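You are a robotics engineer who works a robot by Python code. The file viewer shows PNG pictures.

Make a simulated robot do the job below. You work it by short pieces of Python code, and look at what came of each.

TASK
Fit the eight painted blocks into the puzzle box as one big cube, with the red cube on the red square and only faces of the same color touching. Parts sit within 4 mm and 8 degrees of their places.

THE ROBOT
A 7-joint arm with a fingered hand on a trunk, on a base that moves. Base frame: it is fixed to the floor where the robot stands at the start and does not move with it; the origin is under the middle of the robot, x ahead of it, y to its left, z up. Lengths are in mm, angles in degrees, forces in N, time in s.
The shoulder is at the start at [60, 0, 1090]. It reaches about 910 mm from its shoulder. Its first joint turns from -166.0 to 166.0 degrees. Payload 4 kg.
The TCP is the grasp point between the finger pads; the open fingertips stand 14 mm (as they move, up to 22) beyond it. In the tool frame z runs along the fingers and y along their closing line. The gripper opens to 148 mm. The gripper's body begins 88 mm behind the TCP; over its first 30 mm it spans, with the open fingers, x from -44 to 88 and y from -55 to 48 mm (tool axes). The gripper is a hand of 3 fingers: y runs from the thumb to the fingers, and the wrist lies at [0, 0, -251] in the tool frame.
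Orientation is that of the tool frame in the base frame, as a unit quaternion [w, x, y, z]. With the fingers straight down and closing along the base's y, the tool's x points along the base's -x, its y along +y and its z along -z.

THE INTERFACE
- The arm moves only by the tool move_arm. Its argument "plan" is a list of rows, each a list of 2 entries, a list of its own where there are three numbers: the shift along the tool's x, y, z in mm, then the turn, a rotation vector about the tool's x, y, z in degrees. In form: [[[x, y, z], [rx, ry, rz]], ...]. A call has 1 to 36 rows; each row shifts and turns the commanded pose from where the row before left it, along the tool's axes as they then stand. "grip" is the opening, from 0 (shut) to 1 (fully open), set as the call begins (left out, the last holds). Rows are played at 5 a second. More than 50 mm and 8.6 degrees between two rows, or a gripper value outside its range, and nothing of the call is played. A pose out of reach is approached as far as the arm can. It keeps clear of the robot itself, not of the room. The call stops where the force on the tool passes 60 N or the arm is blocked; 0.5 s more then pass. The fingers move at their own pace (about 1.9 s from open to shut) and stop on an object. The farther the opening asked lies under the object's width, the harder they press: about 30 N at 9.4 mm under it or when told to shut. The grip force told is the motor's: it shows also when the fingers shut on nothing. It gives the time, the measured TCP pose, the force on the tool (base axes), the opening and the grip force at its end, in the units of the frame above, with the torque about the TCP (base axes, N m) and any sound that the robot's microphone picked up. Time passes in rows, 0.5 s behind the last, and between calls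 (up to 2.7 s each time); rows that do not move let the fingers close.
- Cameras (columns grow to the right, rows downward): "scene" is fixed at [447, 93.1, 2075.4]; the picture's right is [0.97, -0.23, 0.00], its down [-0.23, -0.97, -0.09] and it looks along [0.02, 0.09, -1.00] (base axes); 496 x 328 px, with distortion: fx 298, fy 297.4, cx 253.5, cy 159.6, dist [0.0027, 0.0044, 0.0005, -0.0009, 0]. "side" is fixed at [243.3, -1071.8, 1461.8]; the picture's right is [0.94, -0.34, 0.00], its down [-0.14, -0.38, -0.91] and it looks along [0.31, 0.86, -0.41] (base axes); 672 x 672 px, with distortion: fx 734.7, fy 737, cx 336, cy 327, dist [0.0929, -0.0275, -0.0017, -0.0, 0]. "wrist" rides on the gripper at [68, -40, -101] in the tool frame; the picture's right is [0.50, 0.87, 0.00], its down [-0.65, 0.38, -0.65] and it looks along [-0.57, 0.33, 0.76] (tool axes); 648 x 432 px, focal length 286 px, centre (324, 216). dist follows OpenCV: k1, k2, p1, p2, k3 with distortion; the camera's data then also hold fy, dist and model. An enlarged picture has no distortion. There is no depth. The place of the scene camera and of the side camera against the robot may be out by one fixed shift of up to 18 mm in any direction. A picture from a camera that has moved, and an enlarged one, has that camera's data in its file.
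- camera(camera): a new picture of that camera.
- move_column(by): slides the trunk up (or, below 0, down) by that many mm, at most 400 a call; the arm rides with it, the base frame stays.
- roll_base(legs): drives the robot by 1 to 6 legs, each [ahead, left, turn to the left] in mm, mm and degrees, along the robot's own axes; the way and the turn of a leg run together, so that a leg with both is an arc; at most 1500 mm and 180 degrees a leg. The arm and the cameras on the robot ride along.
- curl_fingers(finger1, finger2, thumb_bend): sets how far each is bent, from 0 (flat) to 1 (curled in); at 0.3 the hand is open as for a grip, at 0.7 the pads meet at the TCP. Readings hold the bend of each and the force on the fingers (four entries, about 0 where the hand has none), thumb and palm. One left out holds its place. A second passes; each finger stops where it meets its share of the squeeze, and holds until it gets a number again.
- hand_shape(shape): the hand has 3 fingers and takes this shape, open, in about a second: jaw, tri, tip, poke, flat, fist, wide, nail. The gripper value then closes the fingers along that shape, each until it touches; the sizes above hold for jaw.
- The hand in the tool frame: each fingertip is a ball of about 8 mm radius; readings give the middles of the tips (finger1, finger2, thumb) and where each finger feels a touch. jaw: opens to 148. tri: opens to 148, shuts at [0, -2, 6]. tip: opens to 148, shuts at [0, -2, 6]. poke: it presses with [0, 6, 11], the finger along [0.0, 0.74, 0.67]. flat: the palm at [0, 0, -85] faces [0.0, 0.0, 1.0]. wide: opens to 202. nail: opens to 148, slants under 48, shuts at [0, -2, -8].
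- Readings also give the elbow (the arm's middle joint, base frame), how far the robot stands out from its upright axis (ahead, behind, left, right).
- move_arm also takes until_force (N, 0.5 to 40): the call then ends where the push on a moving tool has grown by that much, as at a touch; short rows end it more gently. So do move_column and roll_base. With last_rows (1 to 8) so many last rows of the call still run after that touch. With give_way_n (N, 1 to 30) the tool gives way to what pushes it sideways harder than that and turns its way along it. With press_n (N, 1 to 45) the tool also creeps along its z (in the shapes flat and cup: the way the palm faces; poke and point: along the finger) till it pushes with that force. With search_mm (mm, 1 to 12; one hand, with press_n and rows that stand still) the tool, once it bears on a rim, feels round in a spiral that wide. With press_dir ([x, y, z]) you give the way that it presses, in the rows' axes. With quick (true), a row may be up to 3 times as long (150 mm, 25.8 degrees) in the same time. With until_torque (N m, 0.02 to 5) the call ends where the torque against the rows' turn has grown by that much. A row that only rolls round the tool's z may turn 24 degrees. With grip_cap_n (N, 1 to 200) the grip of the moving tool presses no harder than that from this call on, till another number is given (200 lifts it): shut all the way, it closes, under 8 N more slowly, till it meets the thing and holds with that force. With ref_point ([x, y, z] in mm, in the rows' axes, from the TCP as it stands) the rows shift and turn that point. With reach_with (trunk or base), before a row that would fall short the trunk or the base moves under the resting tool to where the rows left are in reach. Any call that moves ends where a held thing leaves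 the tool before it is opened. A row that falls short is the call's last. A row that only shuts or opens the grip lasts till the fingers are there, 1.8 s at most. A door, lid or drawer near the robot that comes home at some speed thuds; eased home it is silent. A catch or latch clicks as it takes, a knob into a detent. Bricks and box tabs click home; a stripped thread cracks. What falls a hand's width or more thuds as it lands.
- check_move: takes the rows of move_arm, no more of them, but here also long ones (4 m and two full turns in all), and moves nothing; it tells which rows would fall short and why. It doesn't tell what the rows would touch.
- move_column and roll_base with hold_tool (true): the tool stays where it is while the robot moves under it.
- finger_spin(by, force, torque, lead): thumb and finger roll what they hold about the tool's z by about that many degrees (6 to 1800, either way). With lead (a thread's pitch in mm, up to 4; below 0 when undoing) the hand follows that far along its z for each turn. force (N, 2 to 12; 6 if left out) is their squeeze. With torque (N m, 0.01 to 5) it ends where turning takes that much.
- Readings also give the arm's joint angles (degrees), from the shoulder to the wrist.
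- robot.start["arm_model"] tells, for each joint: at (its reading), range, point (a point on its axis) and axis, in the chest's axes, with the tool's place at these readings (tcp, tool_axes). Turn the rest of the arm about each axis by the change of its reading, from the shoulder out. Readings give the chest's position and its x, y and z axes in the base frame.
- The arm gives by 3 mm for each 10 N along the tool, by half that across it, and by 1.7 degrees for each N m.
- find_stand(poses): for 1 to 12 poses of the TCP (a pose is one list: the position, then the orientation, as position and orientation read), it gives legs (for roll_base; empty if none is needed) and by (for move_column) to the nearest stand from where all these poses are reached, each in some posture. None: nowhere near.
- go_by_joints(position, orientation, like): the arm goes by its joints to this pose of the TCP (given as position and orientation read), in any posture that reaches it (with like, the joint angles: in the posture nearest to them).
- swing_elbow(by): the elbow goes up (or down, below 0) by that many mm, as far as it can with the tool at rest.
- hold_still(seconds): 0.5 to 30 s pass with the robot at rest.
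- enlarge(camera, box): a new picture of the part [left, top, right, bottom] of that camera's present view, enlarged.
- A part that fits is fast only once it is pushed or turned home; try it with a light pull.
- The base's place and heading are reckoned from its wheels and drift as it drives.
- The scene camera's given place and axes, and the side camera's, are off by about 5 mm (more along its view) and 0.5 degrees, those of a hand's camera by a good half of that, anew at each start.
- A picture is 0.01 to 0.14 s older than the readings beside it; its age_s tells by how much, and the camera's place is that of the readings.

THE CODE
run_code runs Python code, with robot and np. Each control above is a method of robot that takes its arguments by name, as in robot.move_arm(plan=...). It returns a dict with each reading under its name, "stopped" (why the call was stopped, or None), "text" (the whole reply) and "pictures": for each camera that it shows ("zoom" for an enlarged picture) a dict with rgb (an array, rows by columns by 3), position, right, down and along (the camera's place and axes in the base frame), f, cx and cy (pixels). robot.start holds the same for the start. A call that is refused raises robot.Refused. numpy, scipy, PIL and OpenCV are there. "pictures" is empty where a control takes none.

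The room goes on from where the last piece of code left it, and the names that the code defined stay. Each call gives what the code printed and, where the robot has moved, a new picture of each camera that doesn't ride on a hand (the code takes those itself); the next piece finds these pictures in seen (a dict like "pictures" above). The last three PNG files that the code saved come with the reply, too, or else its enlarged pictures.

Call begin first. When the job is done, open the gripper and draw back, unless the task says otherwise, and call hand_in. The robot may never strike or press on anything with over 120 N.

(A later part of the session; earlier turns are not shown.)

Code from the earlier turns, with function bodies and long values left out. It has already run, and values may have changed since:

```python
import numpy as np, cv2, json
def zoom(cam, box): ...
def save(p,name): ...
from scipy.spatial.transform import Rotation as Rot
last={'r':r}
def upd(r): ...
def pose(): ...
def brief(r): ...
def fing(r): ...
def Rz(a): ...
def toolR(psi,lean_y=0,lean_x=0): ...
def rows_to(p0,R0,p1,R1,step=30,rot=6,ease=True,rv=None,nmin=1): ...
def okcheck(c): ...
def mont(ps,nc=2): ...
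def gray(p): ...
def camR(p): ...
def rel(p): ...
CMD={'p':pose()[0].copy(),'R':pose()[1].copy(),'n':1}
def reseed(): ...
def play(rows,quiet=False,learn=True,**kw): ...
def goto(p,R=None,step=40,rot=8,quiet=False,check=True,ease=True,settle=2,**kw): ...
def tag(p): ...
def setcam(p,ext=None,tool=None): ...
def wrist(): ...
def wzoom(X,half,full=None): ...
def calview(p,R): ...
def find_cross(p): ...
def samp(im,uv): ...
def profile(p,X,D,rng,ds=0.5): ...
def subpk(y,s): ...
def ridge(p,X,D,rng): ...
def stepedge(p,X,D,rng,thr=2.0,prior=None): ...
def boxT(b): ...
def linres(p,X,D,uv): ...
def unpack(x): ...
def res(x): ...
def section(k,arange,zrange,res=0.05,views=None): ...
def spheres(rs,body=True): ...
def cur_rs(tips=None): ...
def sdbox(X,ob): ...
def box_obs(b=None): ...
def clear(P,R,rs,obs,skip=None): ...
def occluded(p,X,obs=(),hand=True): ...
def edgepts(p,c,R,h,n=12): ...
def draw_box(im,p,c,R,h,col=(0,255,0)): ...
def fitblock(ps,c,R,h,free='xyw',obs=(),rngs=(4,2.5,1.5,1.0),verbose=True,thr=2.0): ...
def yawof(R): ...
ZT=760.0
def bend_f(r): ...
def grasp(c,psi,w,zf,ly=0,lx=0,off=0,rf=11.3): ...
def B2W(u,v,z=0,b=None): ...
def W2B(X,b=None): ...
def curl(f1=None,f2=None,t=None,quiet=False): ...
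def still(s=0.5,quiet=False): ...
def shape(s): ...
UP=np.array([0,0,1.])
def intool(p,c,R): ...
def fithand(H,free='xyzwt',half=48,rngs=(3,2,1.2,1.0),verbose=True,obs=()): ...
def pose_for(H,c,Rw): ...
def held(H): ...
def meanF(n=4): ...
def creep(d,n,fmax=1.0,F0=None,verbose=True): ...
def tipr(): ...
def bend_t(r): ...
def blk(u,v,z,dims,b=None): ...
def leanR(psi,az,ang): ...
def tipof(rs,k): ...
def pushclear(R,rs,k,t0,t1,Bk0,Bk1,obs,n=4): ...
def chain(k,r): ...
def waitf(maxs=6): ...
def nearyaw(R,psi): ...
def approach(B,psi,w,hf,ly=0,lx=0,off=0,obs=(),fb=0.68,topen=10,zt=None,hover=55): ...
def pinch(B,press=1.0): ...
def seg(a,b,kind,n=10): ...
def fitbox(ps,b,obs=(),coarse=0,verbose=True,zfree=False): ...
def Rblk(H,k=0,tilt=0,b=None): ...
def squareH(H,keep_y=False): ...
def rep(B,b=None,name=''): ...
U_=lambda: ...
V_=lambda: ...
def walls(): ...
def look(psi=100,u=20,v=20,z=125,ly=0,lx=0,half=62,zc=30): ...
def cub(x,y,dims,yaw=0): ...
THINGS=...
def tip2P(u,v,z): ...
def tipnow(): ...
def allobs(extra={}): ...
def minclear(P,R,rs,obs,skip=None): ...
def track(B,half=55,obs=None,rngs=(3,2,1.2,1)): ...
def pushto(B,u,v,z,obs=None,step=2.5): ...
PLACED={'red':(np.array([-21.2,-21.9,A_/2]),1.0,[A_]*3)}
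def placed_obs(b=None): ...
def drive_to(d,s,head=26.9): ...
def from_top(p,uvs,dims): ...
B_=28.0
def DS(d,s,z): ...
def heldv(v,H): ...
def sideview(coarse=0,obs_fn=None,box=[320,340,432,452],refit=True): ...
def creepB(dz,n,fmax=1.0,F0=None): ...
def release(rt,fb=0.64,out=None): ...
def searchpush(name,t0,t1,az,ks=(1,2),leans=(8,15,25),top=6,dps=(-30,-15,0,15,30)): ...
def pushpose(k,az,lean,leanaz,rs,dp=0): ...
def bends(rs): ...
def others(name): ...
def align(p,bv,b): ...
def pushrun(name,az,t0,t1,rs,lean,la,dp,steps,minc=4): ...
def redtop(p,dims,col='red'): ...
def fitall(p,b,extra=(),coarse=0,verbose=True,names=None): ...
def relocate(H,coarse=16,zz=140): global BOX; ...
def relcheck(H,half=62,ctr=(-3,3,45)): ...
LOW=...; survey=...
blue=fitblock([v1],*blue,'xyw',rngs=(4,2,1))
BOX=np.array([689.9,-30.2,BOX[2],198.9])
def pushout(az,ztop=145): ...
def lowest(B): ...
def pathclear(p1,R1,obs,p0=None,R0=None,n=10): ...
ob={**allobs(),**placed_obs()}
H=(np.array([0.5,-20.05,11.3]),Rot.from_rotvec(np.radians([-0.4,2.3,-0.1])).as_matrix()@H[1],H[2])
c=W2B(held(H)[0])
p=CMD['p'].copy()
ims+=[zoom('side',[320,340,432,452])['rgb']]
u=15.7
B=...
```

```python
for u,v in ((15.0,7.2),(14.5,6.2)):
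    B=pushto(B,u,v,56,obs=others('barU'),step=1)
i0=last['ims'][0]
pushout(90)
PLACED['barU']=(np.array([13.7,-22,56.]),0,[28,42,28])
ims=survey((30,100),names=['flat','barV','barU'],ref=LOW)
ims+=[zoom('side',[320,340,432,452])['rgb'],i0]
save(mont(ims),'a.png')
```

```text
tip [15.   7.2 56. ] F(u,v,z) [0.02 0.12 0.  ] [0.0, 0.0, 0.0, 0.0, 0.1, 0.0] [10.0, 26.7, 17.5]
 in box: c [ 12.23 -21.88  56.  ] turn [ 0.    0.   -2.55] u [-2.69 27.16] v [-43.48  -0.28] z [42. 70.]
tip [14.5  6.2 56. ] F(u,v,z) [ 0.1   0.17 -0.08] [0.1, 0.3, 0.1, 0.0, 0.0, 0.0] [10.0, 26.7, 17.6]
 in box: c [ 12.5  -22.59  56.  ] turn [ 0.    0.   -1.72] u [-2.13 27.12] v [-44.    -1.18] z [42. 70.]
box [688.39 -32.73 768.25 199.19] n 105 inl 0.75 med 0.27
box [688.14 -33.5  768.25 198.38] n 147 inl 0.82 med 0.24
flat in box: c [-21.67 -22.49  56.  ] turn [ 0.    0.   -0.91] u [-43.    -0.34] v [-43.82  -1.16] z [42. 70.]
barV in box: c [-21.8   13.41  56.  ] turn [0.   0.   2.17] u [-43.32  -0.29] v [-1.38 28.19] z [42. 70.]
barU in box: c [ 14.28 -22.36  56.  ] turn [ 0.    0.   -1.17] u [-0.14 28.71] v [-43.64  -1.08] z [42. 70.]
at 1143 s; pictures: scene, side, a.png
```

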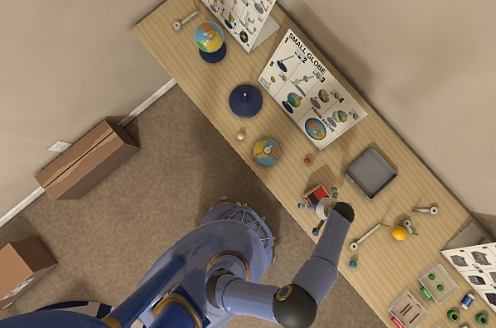

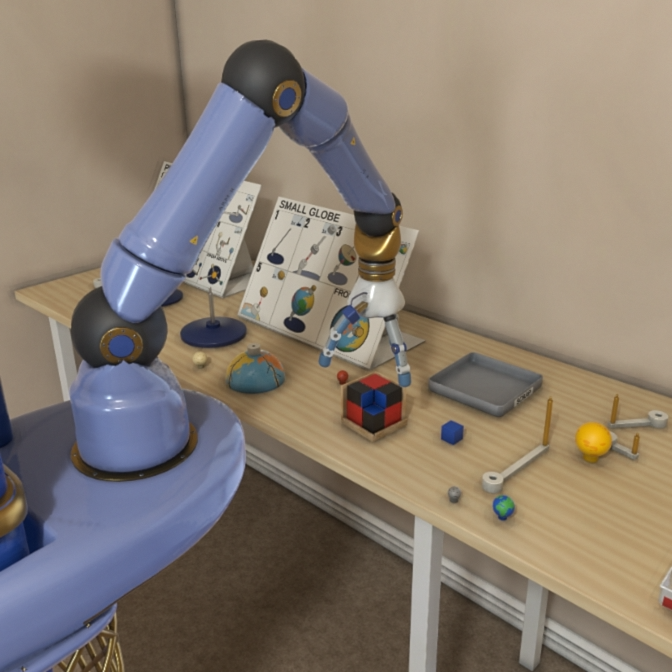

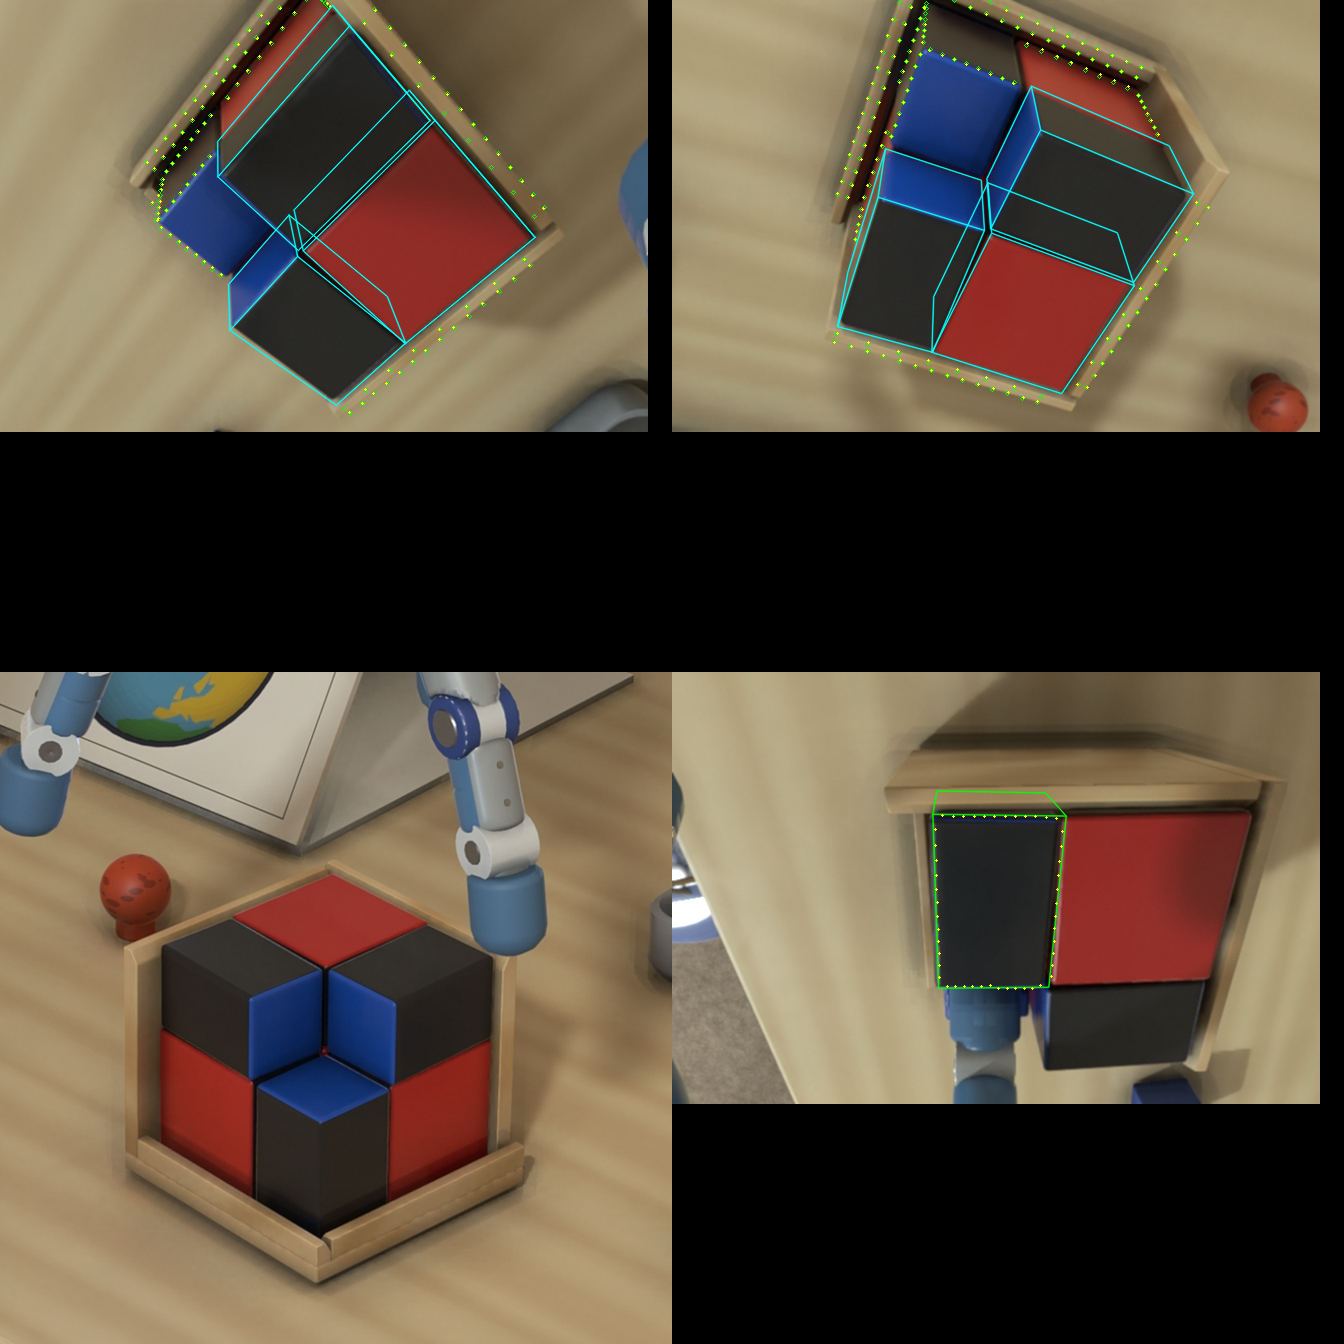

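```python
print({k:(np.round(v[0]),np.round(v[2])) for k,v in THINGS.items()})
print(blue)
bl=(blue[0]+np.array([-1.3,-2.7,0]),blue[1],blue[2])
P,R,rt=grasp(bl[0],-68,B_,ZT+24,7,0,0,10.5)
goto(np.array([CMD['p'][0],CMD['p'][1],930]),quiet=True)
goto(np.array([P[0]-20,P[1],915]),R)
v=wzoom(bl[0],70); save(v,'a.png')
```

```text
{'blue': (array([ 800., -114.,  774.]), array([14., 14., 14.])), 'barLy': (array([ 743., -198.,  774.]), array([21., 14., 14.])), 'mars': (array([695., 156., 776.]), array([12., 12., 16.])), 'moon': (array([ 719., -259.,  775.]), array([10., 10., 15.])), 'tray': (array([960.,  43., 771.]), array([85., 85., 11.])), 'hub': (array([ 791., -256.,  770.]), array([16., 16., 10.])), 'earth': (array([ 763., -320.,  781.]), array([15., 15., 21.])), 'arm': (array([ 860., -225.,  765.]), array([76.,  6.,  5.])), 'pin': (array([ 929., -195.,  808.]), array([ 4.,  4., 48.]))}
(array([ 799.77, -114.39,  774.  ]), array([[ 0.93, -0.37,  0.  ],
       [ 0.37,  0.93,  0.  ],
       [ 0.  ,  0.  ,  1.  ]]), array([14., 14., 14.]))
t 1151.0 pos [784.0, -134.9, 915.6] psi -67.9 tilt 7.3 F [-0.3, -0.13, -0.31] stop None j [17.5, 39.8, -7.6, 87.0, 14.1, 56.5, 61.9]
   dev [-1.03 -1.56  0.6 ] [ 0.4  -0.23  0.03]
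at 1151 s; pictures: scene, side, a.png
```

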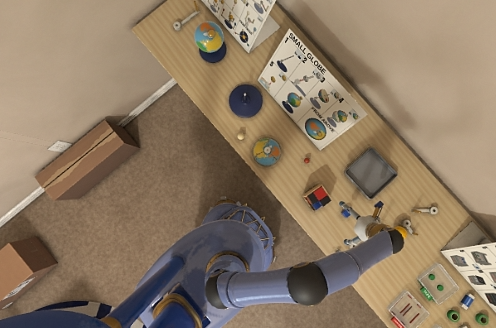

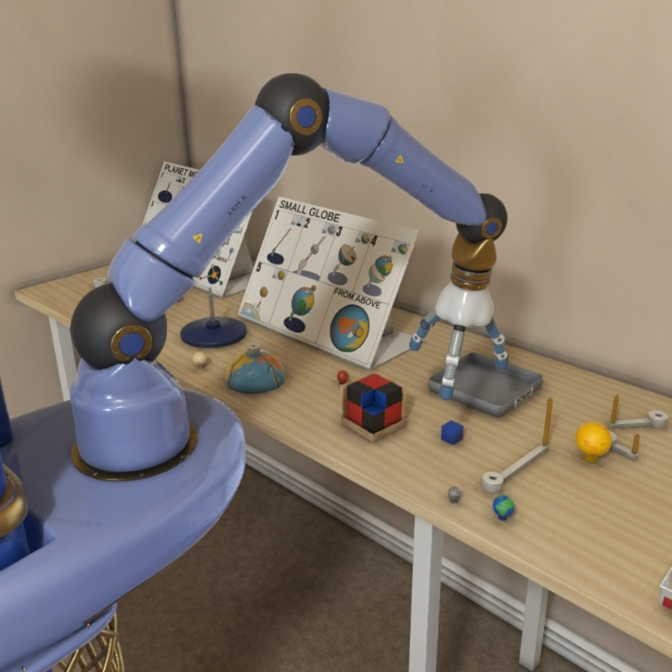

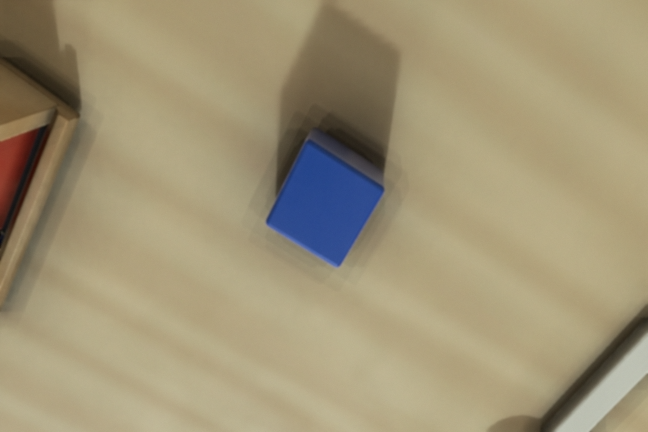

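```python
bl=fitblock([v],*bl,'xyw',rngs=(6,4,2.5,1.5,1))
P,R,rt=grasp(bl[0],-68,B_,ZT+20,7,0,0,10.5)
print('thumb z over table',(P+R@np.array([0,-rt,6]))[2]-ZT,'rt',rt)
ob2={k:o for k,o in {**allobs(),**placed_obs()}.items() if k not in('blue','barLy')}
print(minclear(P,R,[10.5,10.5,rt+10],ob2))
bl=approach(bl,-68,B_,20,ly=7,fb=0.685); print(bl[0],yawof(bl[1]))
save(mont(last['ims']+[zoom('side',[400,370,500,470])['rgb']]),'a.png')
```

```text
fit c [ 799.07 -117.39  774.  ] yaw 23.8 tilt 0.0 dims [28. 28. 28.] n 83 inl 0.76 med 0.14
thumb z over table 25.402520679727786 rt 39.08043232018933
[(10.0, 'table', -1), (43.5, 'wallR', 21), (46.0, 'rimV', 23), (48.0, 'floor', 23)]
fit c [ 798.91 -117.35  774.  ] yaw 24.0 tilt 0.0 dims [28. 28. 28.] n 84 inl 0.89 med 0.14
t 1159.8 pos [807.7, -138.0, 786.9] psi -66.2 tilt 7.0 F [-0.33, -0.2, -0.42] stop None j [19.4, 56.8, -5.9, 80.2, 15.9, 46.8, 57.7]
   dev [ 0.05 -0.98  0.31] [ 0.04 -0.06 -0.15]
   fingers gap 42.2 gf 0.1 bend [0.68, 0.68, 0.47] ff [0.0, 0.1, 0.1, 0.0, 0.0, 0.1] tips [[10.7, 6.1, 5.8], [-10.5, 5.9, 5.7], [-0.2, -51.1, 5.1]] {}
fit c [ 798.6 -117.6  774. ] yaw 23.9 tilt 0.0 dims [28. 28. 28.] n 84 inl 0.87 med 0.10
[ 798.76 -117.47  774.  ] 23.891643043892703
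at 1160 s; pictures: scene, side, a.png
```

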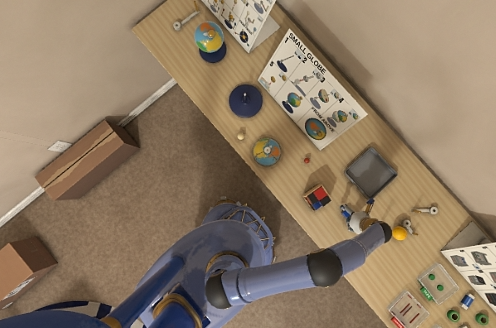

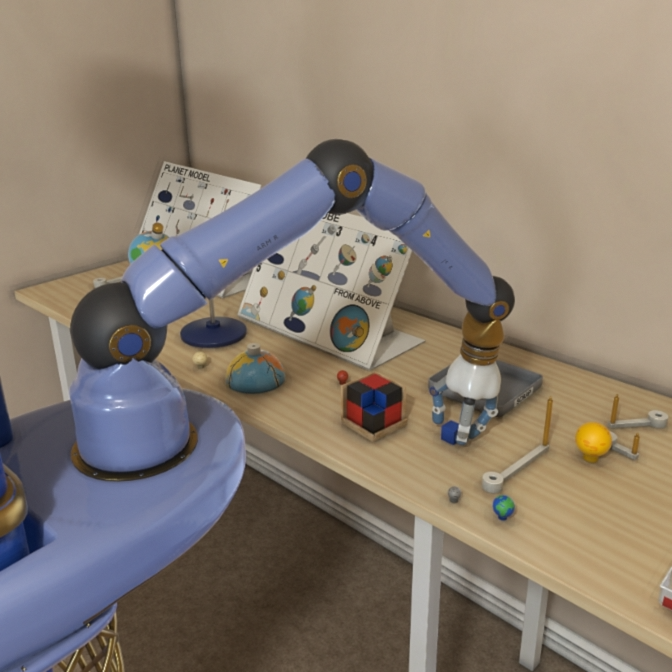

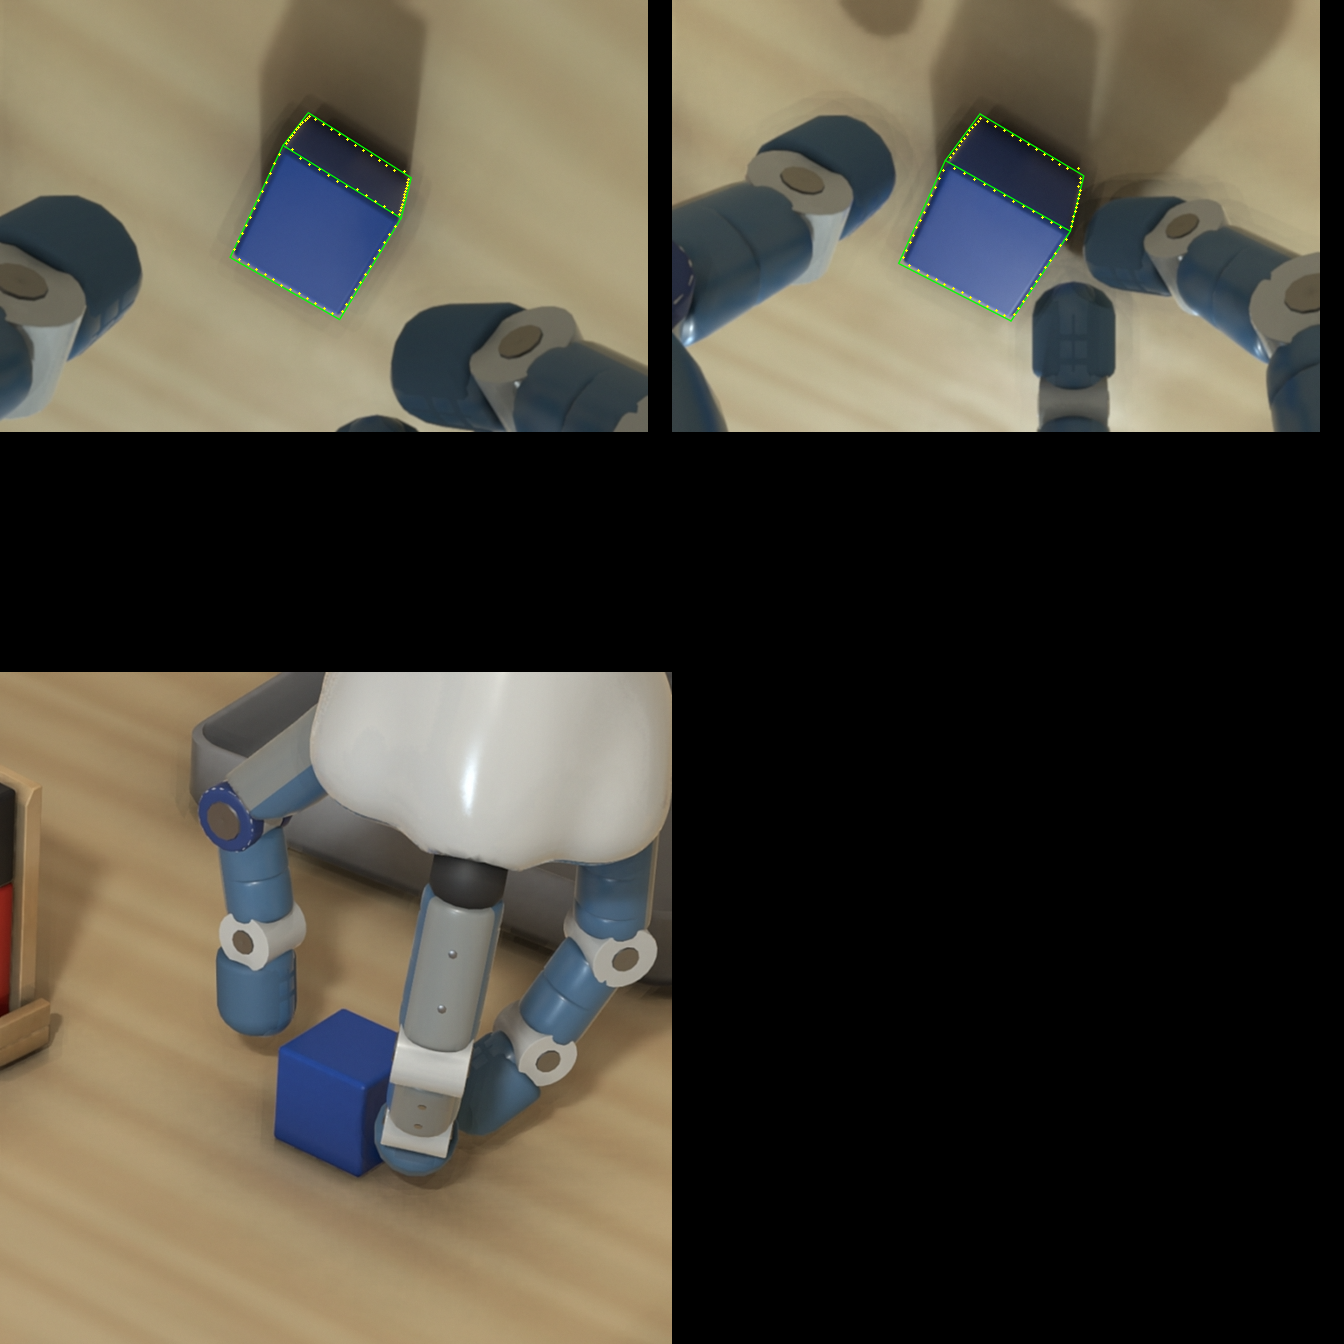

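```python
last['grasp']['zf']=ZT+19.3
H=pinch(bl,1.8); ims=[last['ims'][0]]
goto(CMD['p']+UP*8,step=2); fing(last['r'])
H2=fithand(H); ims.append(last['ims'][0])
ims.append(zoom('side',[410,385,490,465])['rgb'])
save(mont(ims),'a.png')
```

```text
t 1165.0 pos [805.7, -132.2, 787.7] psi -66.2 tilt 7.0 F [0.48, -0.32, 1.26] stop None j [18.8, 56.5, -5.8, 80.9, 16.0, 46.3, 58.1]
   fingers gap 27.0 gf 4.3 bend [0.68, 0.68, 0.57] ff [2.1, 2.3, 0.0, 0.0, 4.1, 0.1] tips [[8.6, 6.5, 6.5], [-10.5, 5.6, 5.8], [-0.1, -35.0, 6.4]] {'touch': [[9.3, -0.4, 6.8], [-11.1, -1.3, 6.9], [-0.4, -28.5, 6.3]]}
fit c [ 798.07 -117.6   773.61] yaw 23.2 tilt 2.8 dims [28. 28. 28.] n 58 inl 0.86 med 0.08
   in tool [ -0.99 -14.6   14.78] d [-0.96 -0.91  0.99] drot [-1.11  2.54  0.44]
t 1166.6 pos [805.5, -132.4, 794.9] psi -66.2 tilt 7.0 F [-0.32, -0.12, 0.23] stop None j [18.7, 55.5, -6.0, 81.1, 15.9, 47.1, 58.3]
   dev [ 0.34 -0.53  0.89] [ 0.04 -0.06 -0.08]
   fingers gap 27.0 gf 3.7 bend [0.68, 0.68, 0.57] ff [1.8, 2.2, 0.0, 0.0, 4.0, 0.1] tips [[8.6, 6.5, 6.5], [-10.5, 5.6, 5.8], [-0.1, -35.0, 6.4]] {'touch': [[10.2, -0.9, 8.7], [-11.1, -1.3, 7.2], [0.1, -29.2, 6.8]]}
fit c [ 797.78 -117.62  781.56] yaw 23.5 tilt 2.0 dims [28. 28. 28.] n 58 inl 0.90 med 0.04
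   in tool [ -1.22 -14.55  15.17] d [-0.22  0.05  0.39] drot [-0.08 -0.96 -0.19]
at 1167 s; pictures: scene, side, a.png
```

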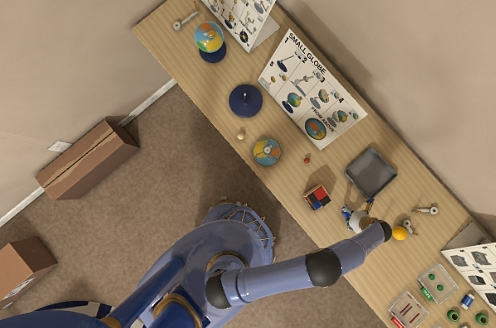

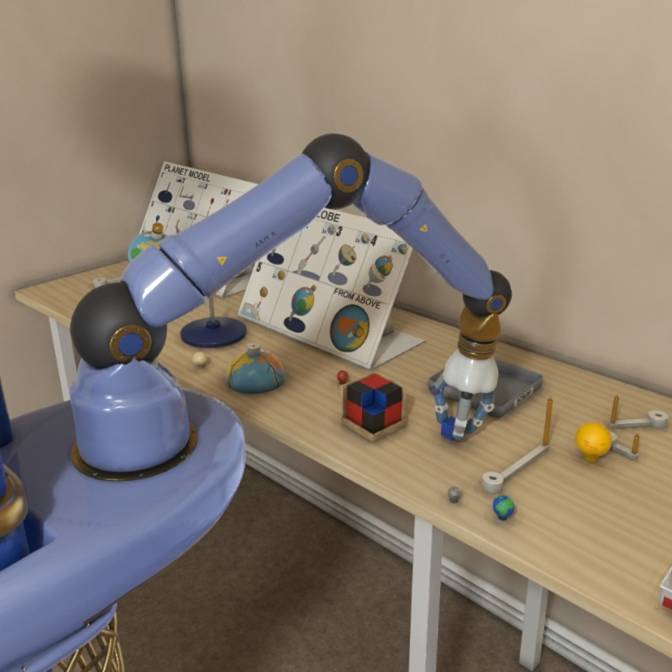

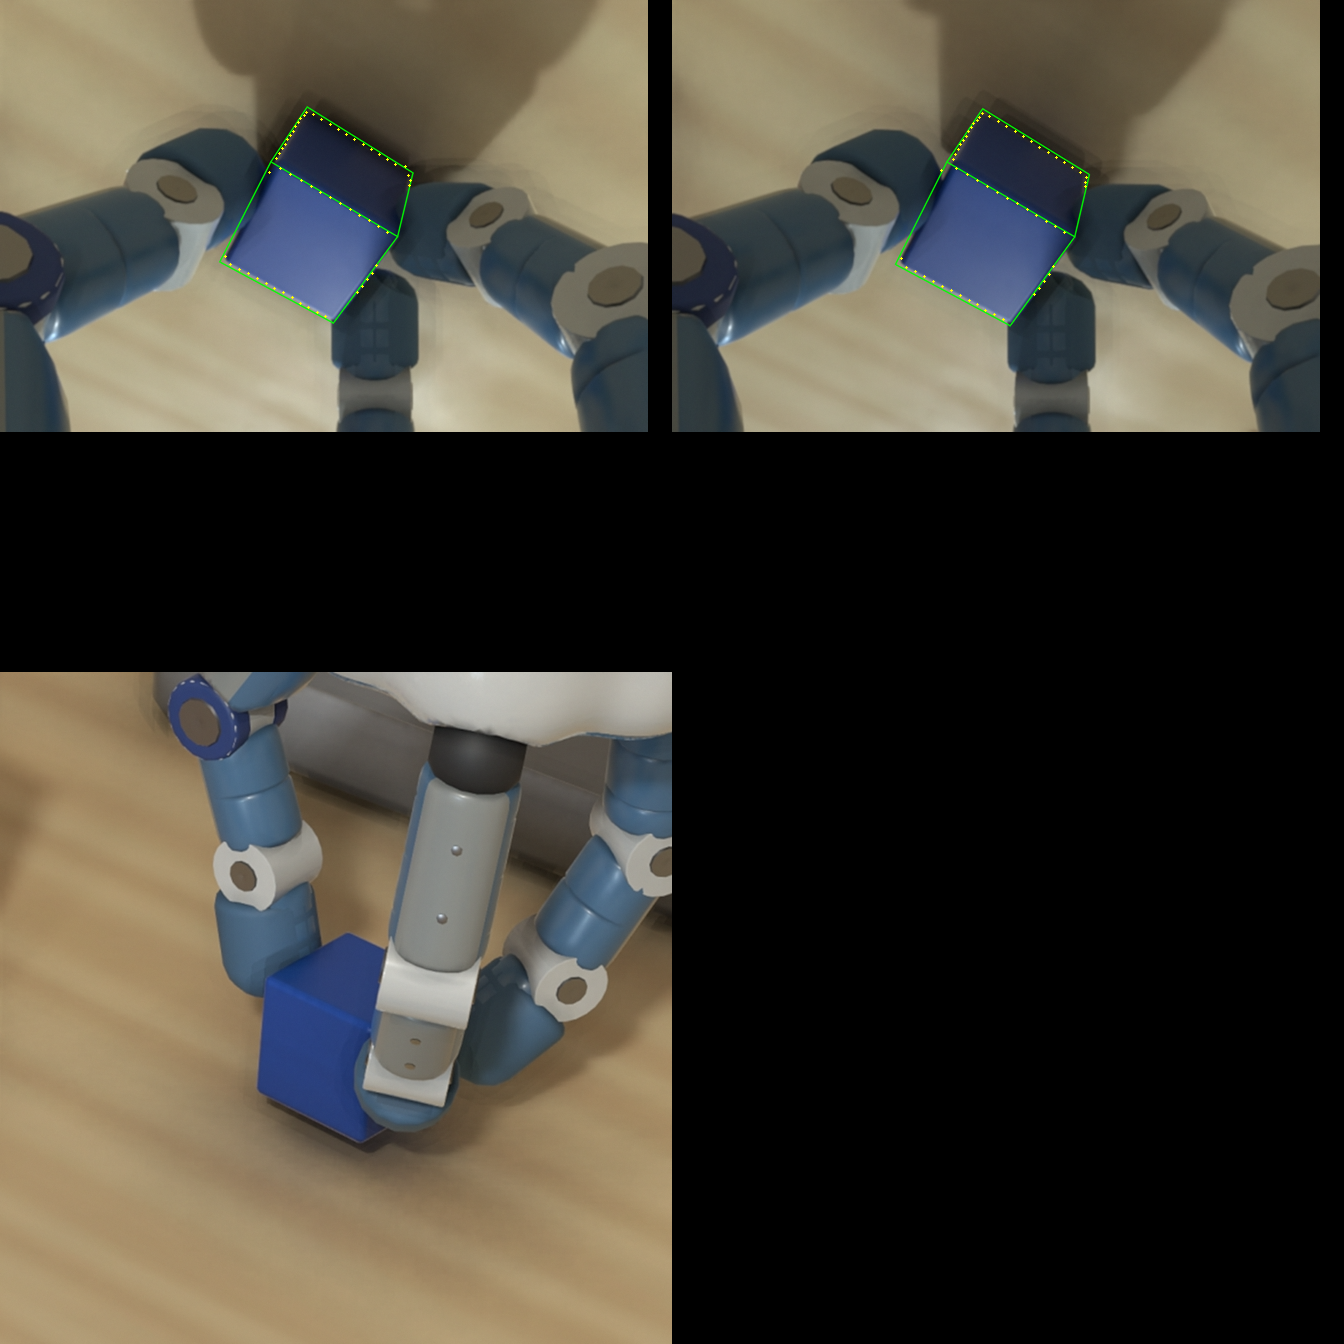

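```python
still(4); fing(last['r'])
H3=fithand(H2)
d=np.linalg.norm(H3[0]-H2[0]); print('creep',d)
if d<1.2:
    # blend of the fits with the known flat pose at the pick
    Rg=toolR(nearyaw(bl[1],-68),7).T@bl[1]
    rv=np.mean([Rot.from_matrix(h[1]@Rg.T).as_rotvec() for h in (H,H2,H3)],0); print('rv',np.degrees(rv))
    rv[1]*=0.4
    H=(np.mean([h[0] for h in (H,H2,H3)],0)+[0.3,0,-0.3],Rot.from_rotvec(rv).as_matrix()@Rg,H[2])
    goto(CMD['p']+UP*125,step=15,quiet=True)
    THINGS.pop('blue',None); THINGS.pop('barLy',None)
    ims=relocate(H,coarse=3,zz=140); print(BOX)
    Hc=fithand(H); fing(last['r'])
    save(mont(ims+[last['ims'][0]]),'a.png')
```

```text
t 1170.6 pos [805.5, -132.4, 794.7] psi -66.2 tilt 7.0 F [-0.02, 0.09, -0.15] stop None j [18.7, 55.5, -6.0, 81.1, 15.9, 47.1, 58.3]
   fingers gap 27.0 gf 4.3 bend [0.68, 0.68, 0.57] ff [1.7, 2.2, 0.1, 0.0, 4.1, 0.0] tips [[8.6, 6.5, 6.5], [-10.5, 5.6, 5.8], [-0.1, -35.0, 6.4]] {'touch': [[10.0, -0.6, 8.4], [-11.4, -0.5, 7.0], [1.1, -28.5, 7.0]]}
   fingers gap 27.0 gf 4.3 bend [0.68, 0.68, 0.57] ff [1.7, 2.2, 0.1, 0.0, 4.1, 0.0] tips [[8.6, 6.5, 6.5], [-10.5, 5.6, 5.8], [-0.1, -35.0, 6.4]] {'touch': [[10.0, -0.6, 8.4], [-11.4, -0.5, 7.0], [1.1, -28.5, 7.0]]}
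fit c [ 797.73 -117.65  781.34] yaw 23.5 tilt 2.0 dims [28. 28. 28.] n 58 inl 0.90 med 0.03
   in tool [ -1.28 -14.53  15.31] d [-0.06  0.02  0.14] drot [ 0.01  0.01 -0.05]
creep 0.15128799572800183
rv [-1.15  1.9   0.28]
box [688.22 -32.67 768.25 198.82] n 92 inl 0.77 med 0.28
box [689.25 -33.07 768.25 198.81] n 98 inl 0.72 med 0.25
[688.74 -32.87 768.25 198.82]
fit c [686.69 -41.65 898.5 ] yaw 17.8 tilt 2.3 dims [28. 28. 28.] n 56 inl 0.91 med 0.08
   in tool [ -0.87 -14.88  14.31] d [-0.01 -0.33 -0.47] drot [2.18 0.23 0.79]
   fingers gap 27.0 gf 3.8 bend [0.68, 0.68, 0.57] ff [1.8, 2.2, 0.0, 0.1, 3.9, 0.0] tips [[8.6, 6.5, 6.5], [-10.5, 5.6, 5.8], [-0.1, -35.0, 6.4]] {'touch': [[10.1, -0.1, 7.3], [-11.1, -1.0, 7.0], [0.4, -28.9, 7.9]]}
at 1178 s; pictures: scene, side, a.png
```

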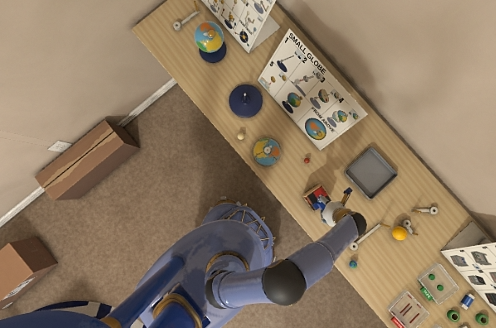

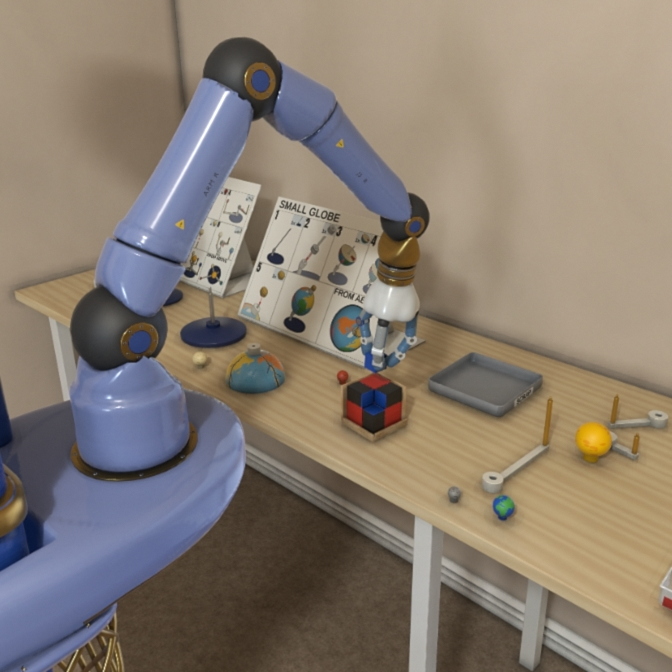

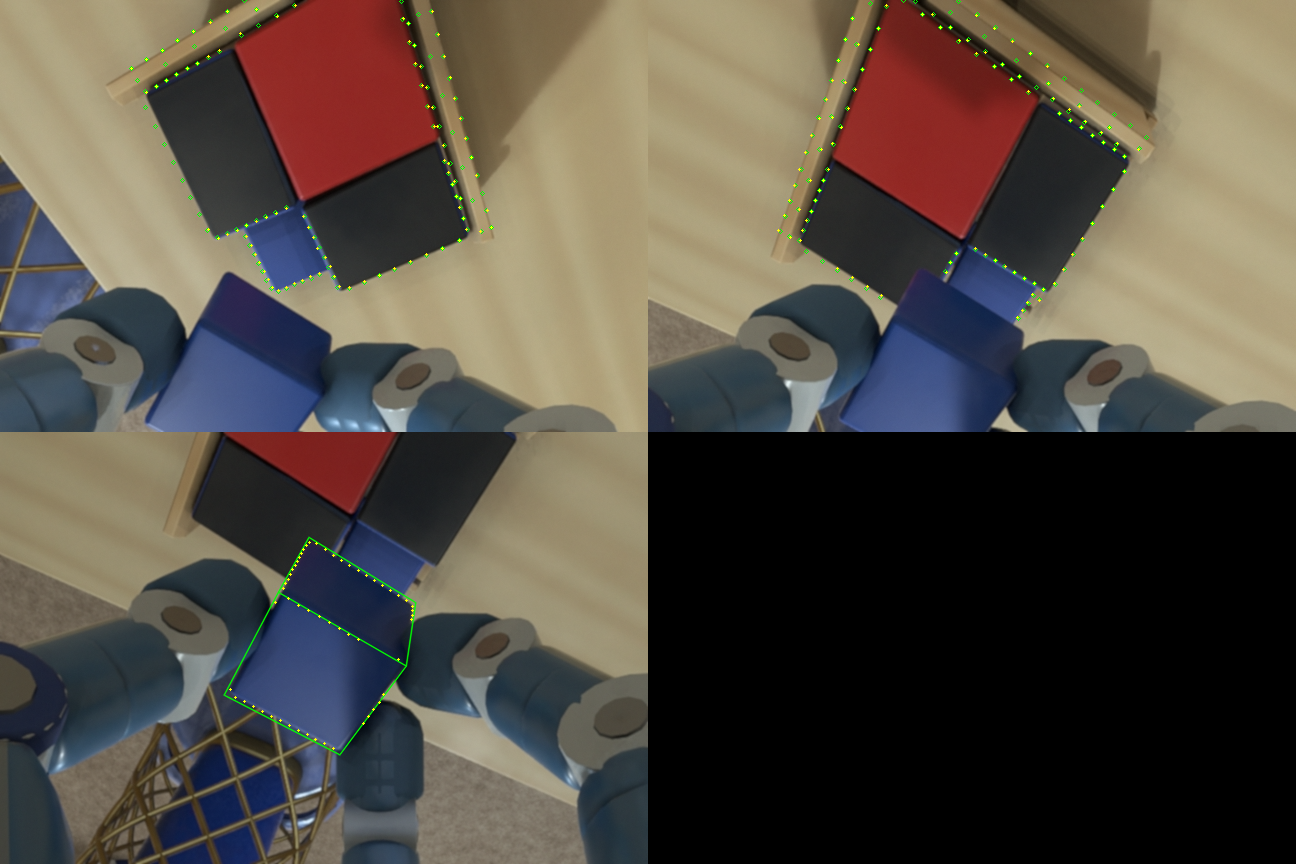

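```python
H=((H[0]+Hc[0])/2,Rot.from_rotvec(0.5*Rot.from_matrix(Hc[1]@H[1].T).as_rotvec()).as_matrix()@H[1],H[2])
ob={**allobs(),**placed_obs()}
for z in (74,70,68,66):
    P,R=pose_for(H,B2W(14.5,14,z),Rblk(H,90,0)); print(z,minclear(P,R,cur_rs(),ob)[:3],minclear(P,R,[17,17,41],ob)[:2])
P,R=pose_for(H,B2W(17.5,17,100),Rblk(H,90,0)); goto(P,R,step=15,quiet=True)
F0=meanF()
P,R=pose_for(H,B2W(17.5,17,74),Rblk(H,90,0)); print(pathclear(P,R,ob)); goto(P,R,step=5,settle=5)
print((np.array(last['r']['mean force'])-F0)@Rz(BOX[3]))
ims=relcheck(H,ctr=(0,0,56))
save(mont(ims),'a.png')
```

```text
74 [(3.0, 'barV', 3), (5.0, 'barU', 23), (10.6, 'flat', 23)] [(3.5, 'barV', 3), (5.7, 'barU', 23)]
70 [(0.3, 'barV', 3), (1.0, 'barU', 23), (7.9, 'flat', 23)] [(1.1, 'barV', 3), (1.7, 'barU', 23)]
68 [(-1.0, 'barU', 23), (-0.7, 'barV', 3), (6.7, 'flat', 23)] [(-0.3, 'barU', 23), (0.3, 'barV', 3)]
66 [(-3.0, 'barU', 23), (-1.3, 'barV', 3), (5.8, 'flat', 23)] [(-2.3, 'barU', 23), (-0.2, 'barV', 3)]
(5.0, 'barU', 23)
t 1182.9 pos [685.8, -69.3, 856.9] psi -70.5 tilt 7.1 F [-0.05, 0.17, -0.35] stop None j [9.0, 34.7, -5.4, 110.2, 16.2, 38.2, 69.5]
   dev [1.67 0.41 2.03] [-0.11  0.19  0.06]
[ 0.11 -0.31 -0.1 ]
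box [689.3  -32.73 768.25 198.15] n 68 inl 0.82 med 0.21
cmd  in box: c [17.37 17.01 74.16] turn [ 0.   -0.02  0.  ] u [ 3.36 31.37] v [ 3.01 31.01] z [60.16 88.17]
wrist H in box: c [17.   17.4  74.49] turn [ 0.04 -0.12  0.68] u [ 2.8  31.19] v [ 3.22 31.57] z [60.45 88.53]
side in box: c [17.3  16.89 74.16] turn [ 0.   -0.02 -1.93] u [ 2.83 31.77] v [ 2.42 31.35] z [60.16 88.17]
at 1183 s; pictures: scene, side, a.png
```

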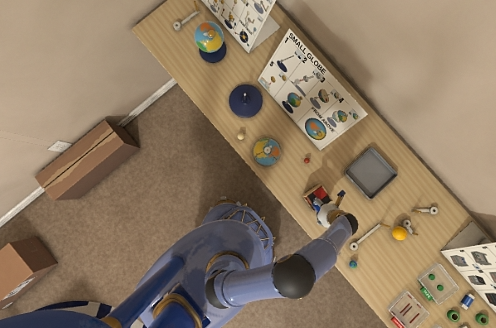

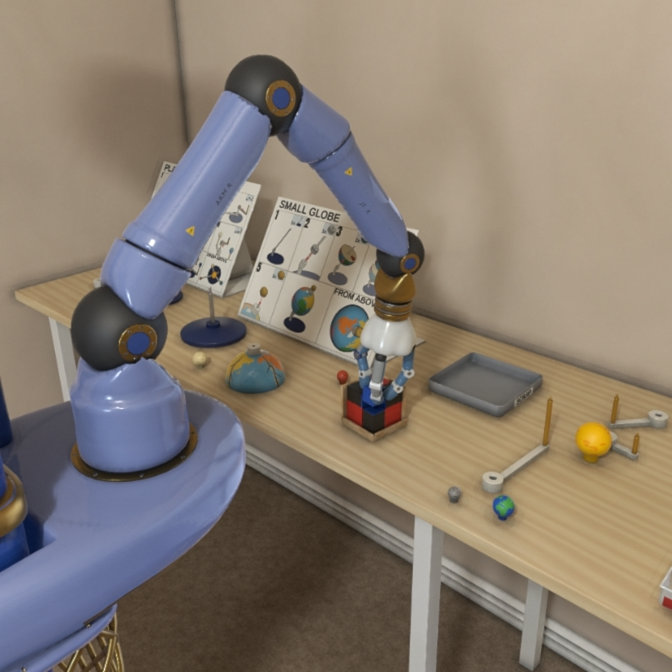

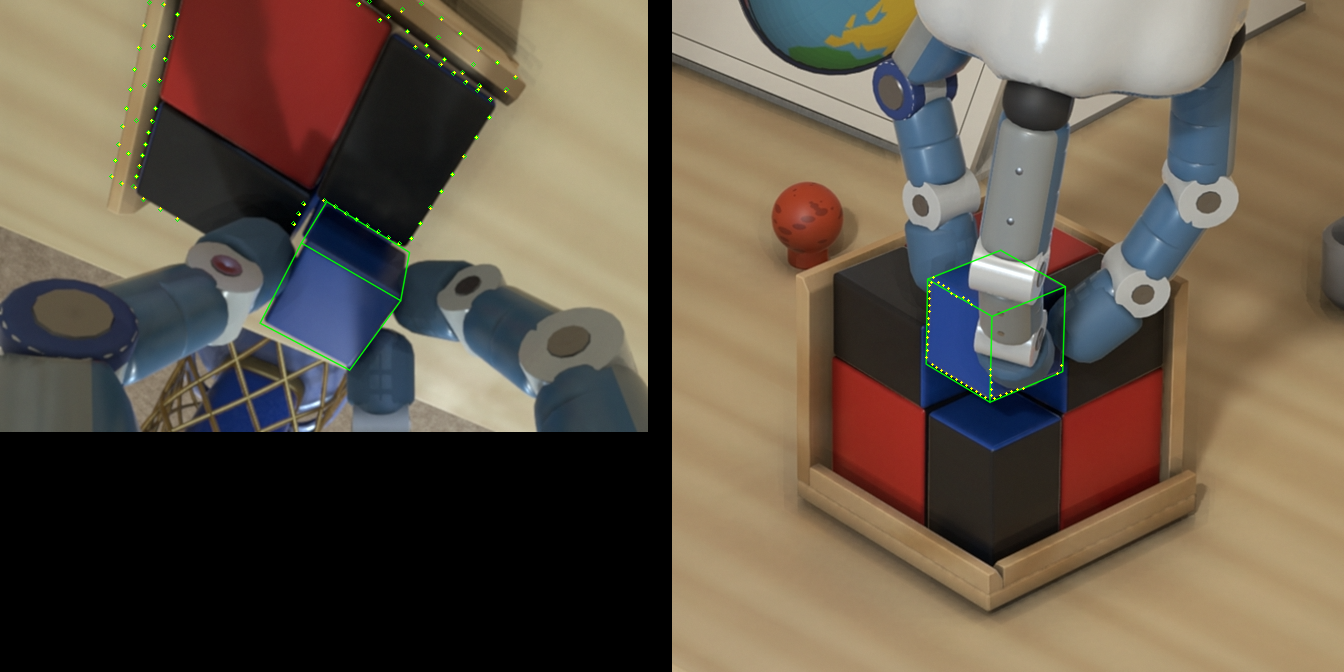

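```python
P,R=pose_for(H,B2W(14.7,14.0,73),Rblk(H,90,0)); goto(P,R,step=1.2,settle=6,quiet=True)
print((np.array(last['r']['mean force'])-F0)@Rz(BOX[3]),last['r']['finger forces'])
F0=meanF()
t=creepB(0.7,9,fmax=0.7,F0=F0); print(t)
ims=relcheck(H,ctr=(0,0,56))
save(mont(ims),'a.png')
```

```text
[0.07 0.07 0.18] [1.7, 2.2, 0.0, 0.0, 3.9, 0.0]
   bottom 58.4 dF(u,v,z) [-0.15  0.22 -0.24] [1.8, 2.2] 4.0
   bottom 57.7 dF(u,v,z) [-0.24  0.03 -0.35] [1.7, 2.1] 4.0
   bottom 57.0 dF(u,v,z) [-0.09  0.13 -0.33] [1.8, 2.2] 4.1
   bottom 56.3 dF(u,v,z) [-0.34 -0.12 -0.06] [1.8, 2.1] 4.1
   bottom 55.6 dF(u,v,z) [ 0.03 -0.07 -0.06] [1.8, 2.3] 4.0
   bottom 54.9 dF(u,v,z) [-0.08 -0.11 -0.03] [1.8, 2.2] 4.0
   bottom 54.2 dF(u,v,z) [-0.01 -0.06  0.28] [1.8, 2.3] 4.4
   bottom 53.5 dF(u,v,z) [-0.49 -0.12  2.42] [1.3, 1.8] 5.9
True
box [689.42 -32.77 768.25 198.8 ] n 68 inl 0.76 med 0.19
cmd  in box: c [14.72 14.06 67.46] turn [ 0.   -0.02  0.  ] u [ 0.71 28.72] v [ 0.06 28.06] z [53.45 81.46]
wrist H in box: c [15.71 13.73 68.  ] turn [-0.06 -0.08 -0.09] u [ 1.67 29.75] v [-0.3  27.77] z [53.96 82.03]
side in box: c [12.54 12.68 67.46] turn [ 0.   -0.02  4.41] u [-2.5  27.58] v [-2.36 27.71] z [53.45 81.46]
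at 1198 s; pictures: scene, side, a.png
```

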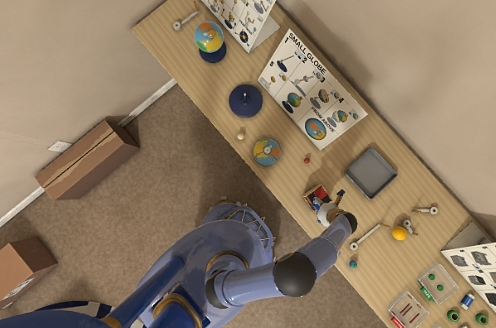

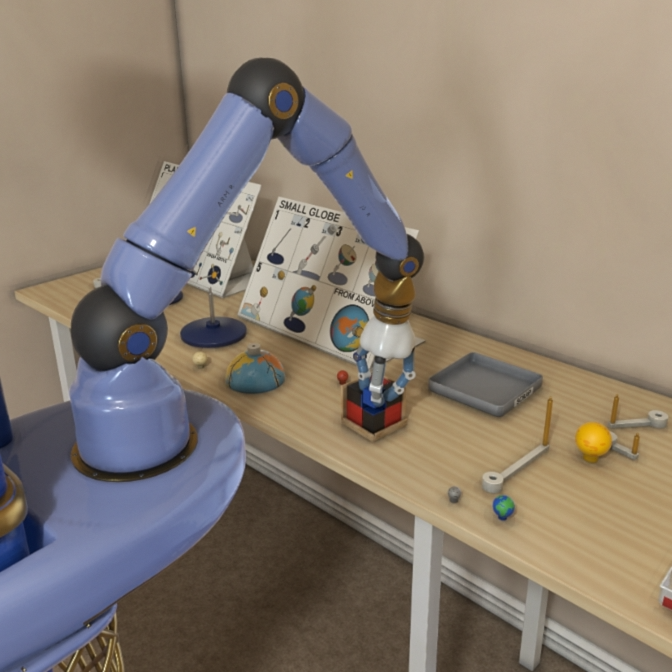

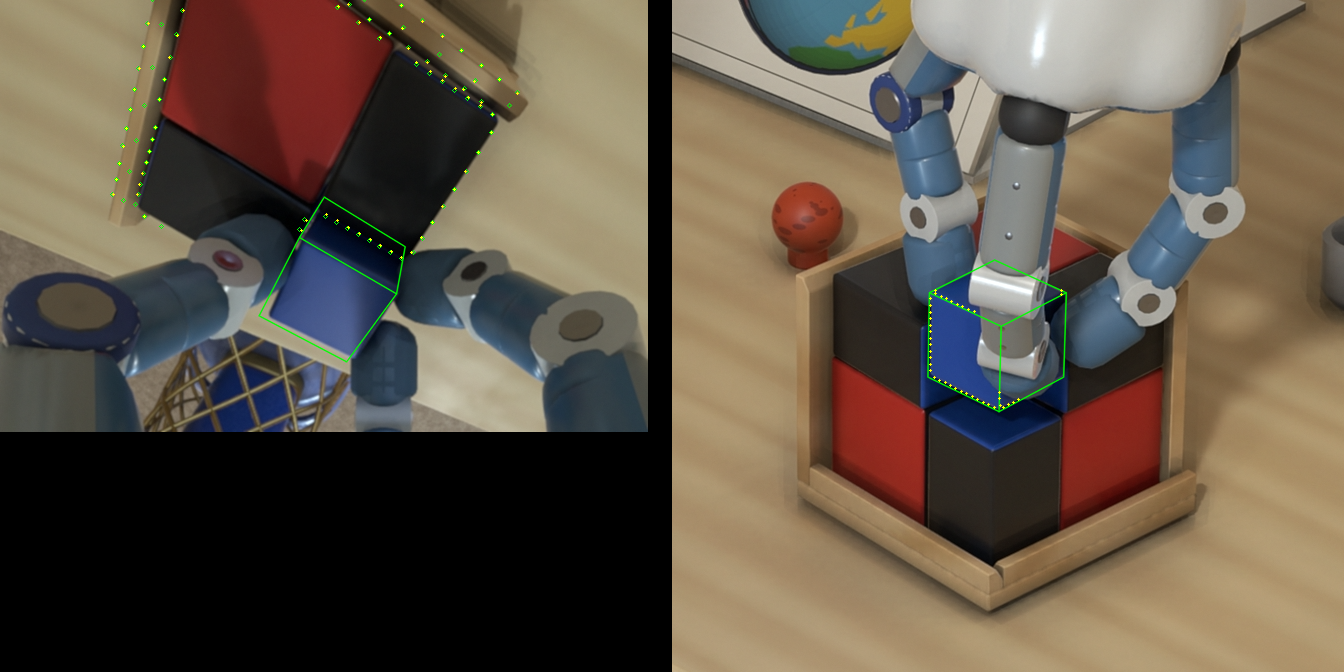

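```python
goto(CMD['p']+UP*1.0,quiet=True,learn=False,settle=6); print((np.array(last['r']['mean force'])-F0)@Rz(BOX[3])); fing(last['r'])
Hn=fithand(H,obs=list(placed_obs().values()),half=36); i1=last['ims'][0]; v=last['v']
rep(held(Hn),name='new')
s=zoom('side',[346,362,406,422])
save(mont([v['rgb'],i1,s['rgb']]),'a.png')
```

```text
[ 0.13  0.14 -0.11]
   fingers gap 27.4 gf 3.2 bend [0.67, 0.68, 0.57] ff [1.4, 1.9, 0.0, 0.0, 3.2, 0.1] tips [[12.5, 6.1, 5.0], [-9.0, 6.7, 4.7], [-0.1, -35.0, 6.4]] {'touch': [[12.1, -0.3, 6.3], [-10.2, -0.1, 6.6], [0.6, -29.0, 6.3]]}
fit c [682.97 -50.65 840.46] yaw 21.4 tilt 0.8 dims [28. 28. 28.] n 48 inl 0.90 med 0.05
   in tool [  2.74 -14.31  11.14] d [ 3.6   0.42 -3.41] drot [-0.36  0.59 -2.81]
new in box: c [11.06 14.84 71.74] turn [0.31 0.92 2.72] u [-3.82 25.93] v [ 0.12 29.56] z [57.44 86.05]
at 1200 s; pictures: scene, side, a.png
```

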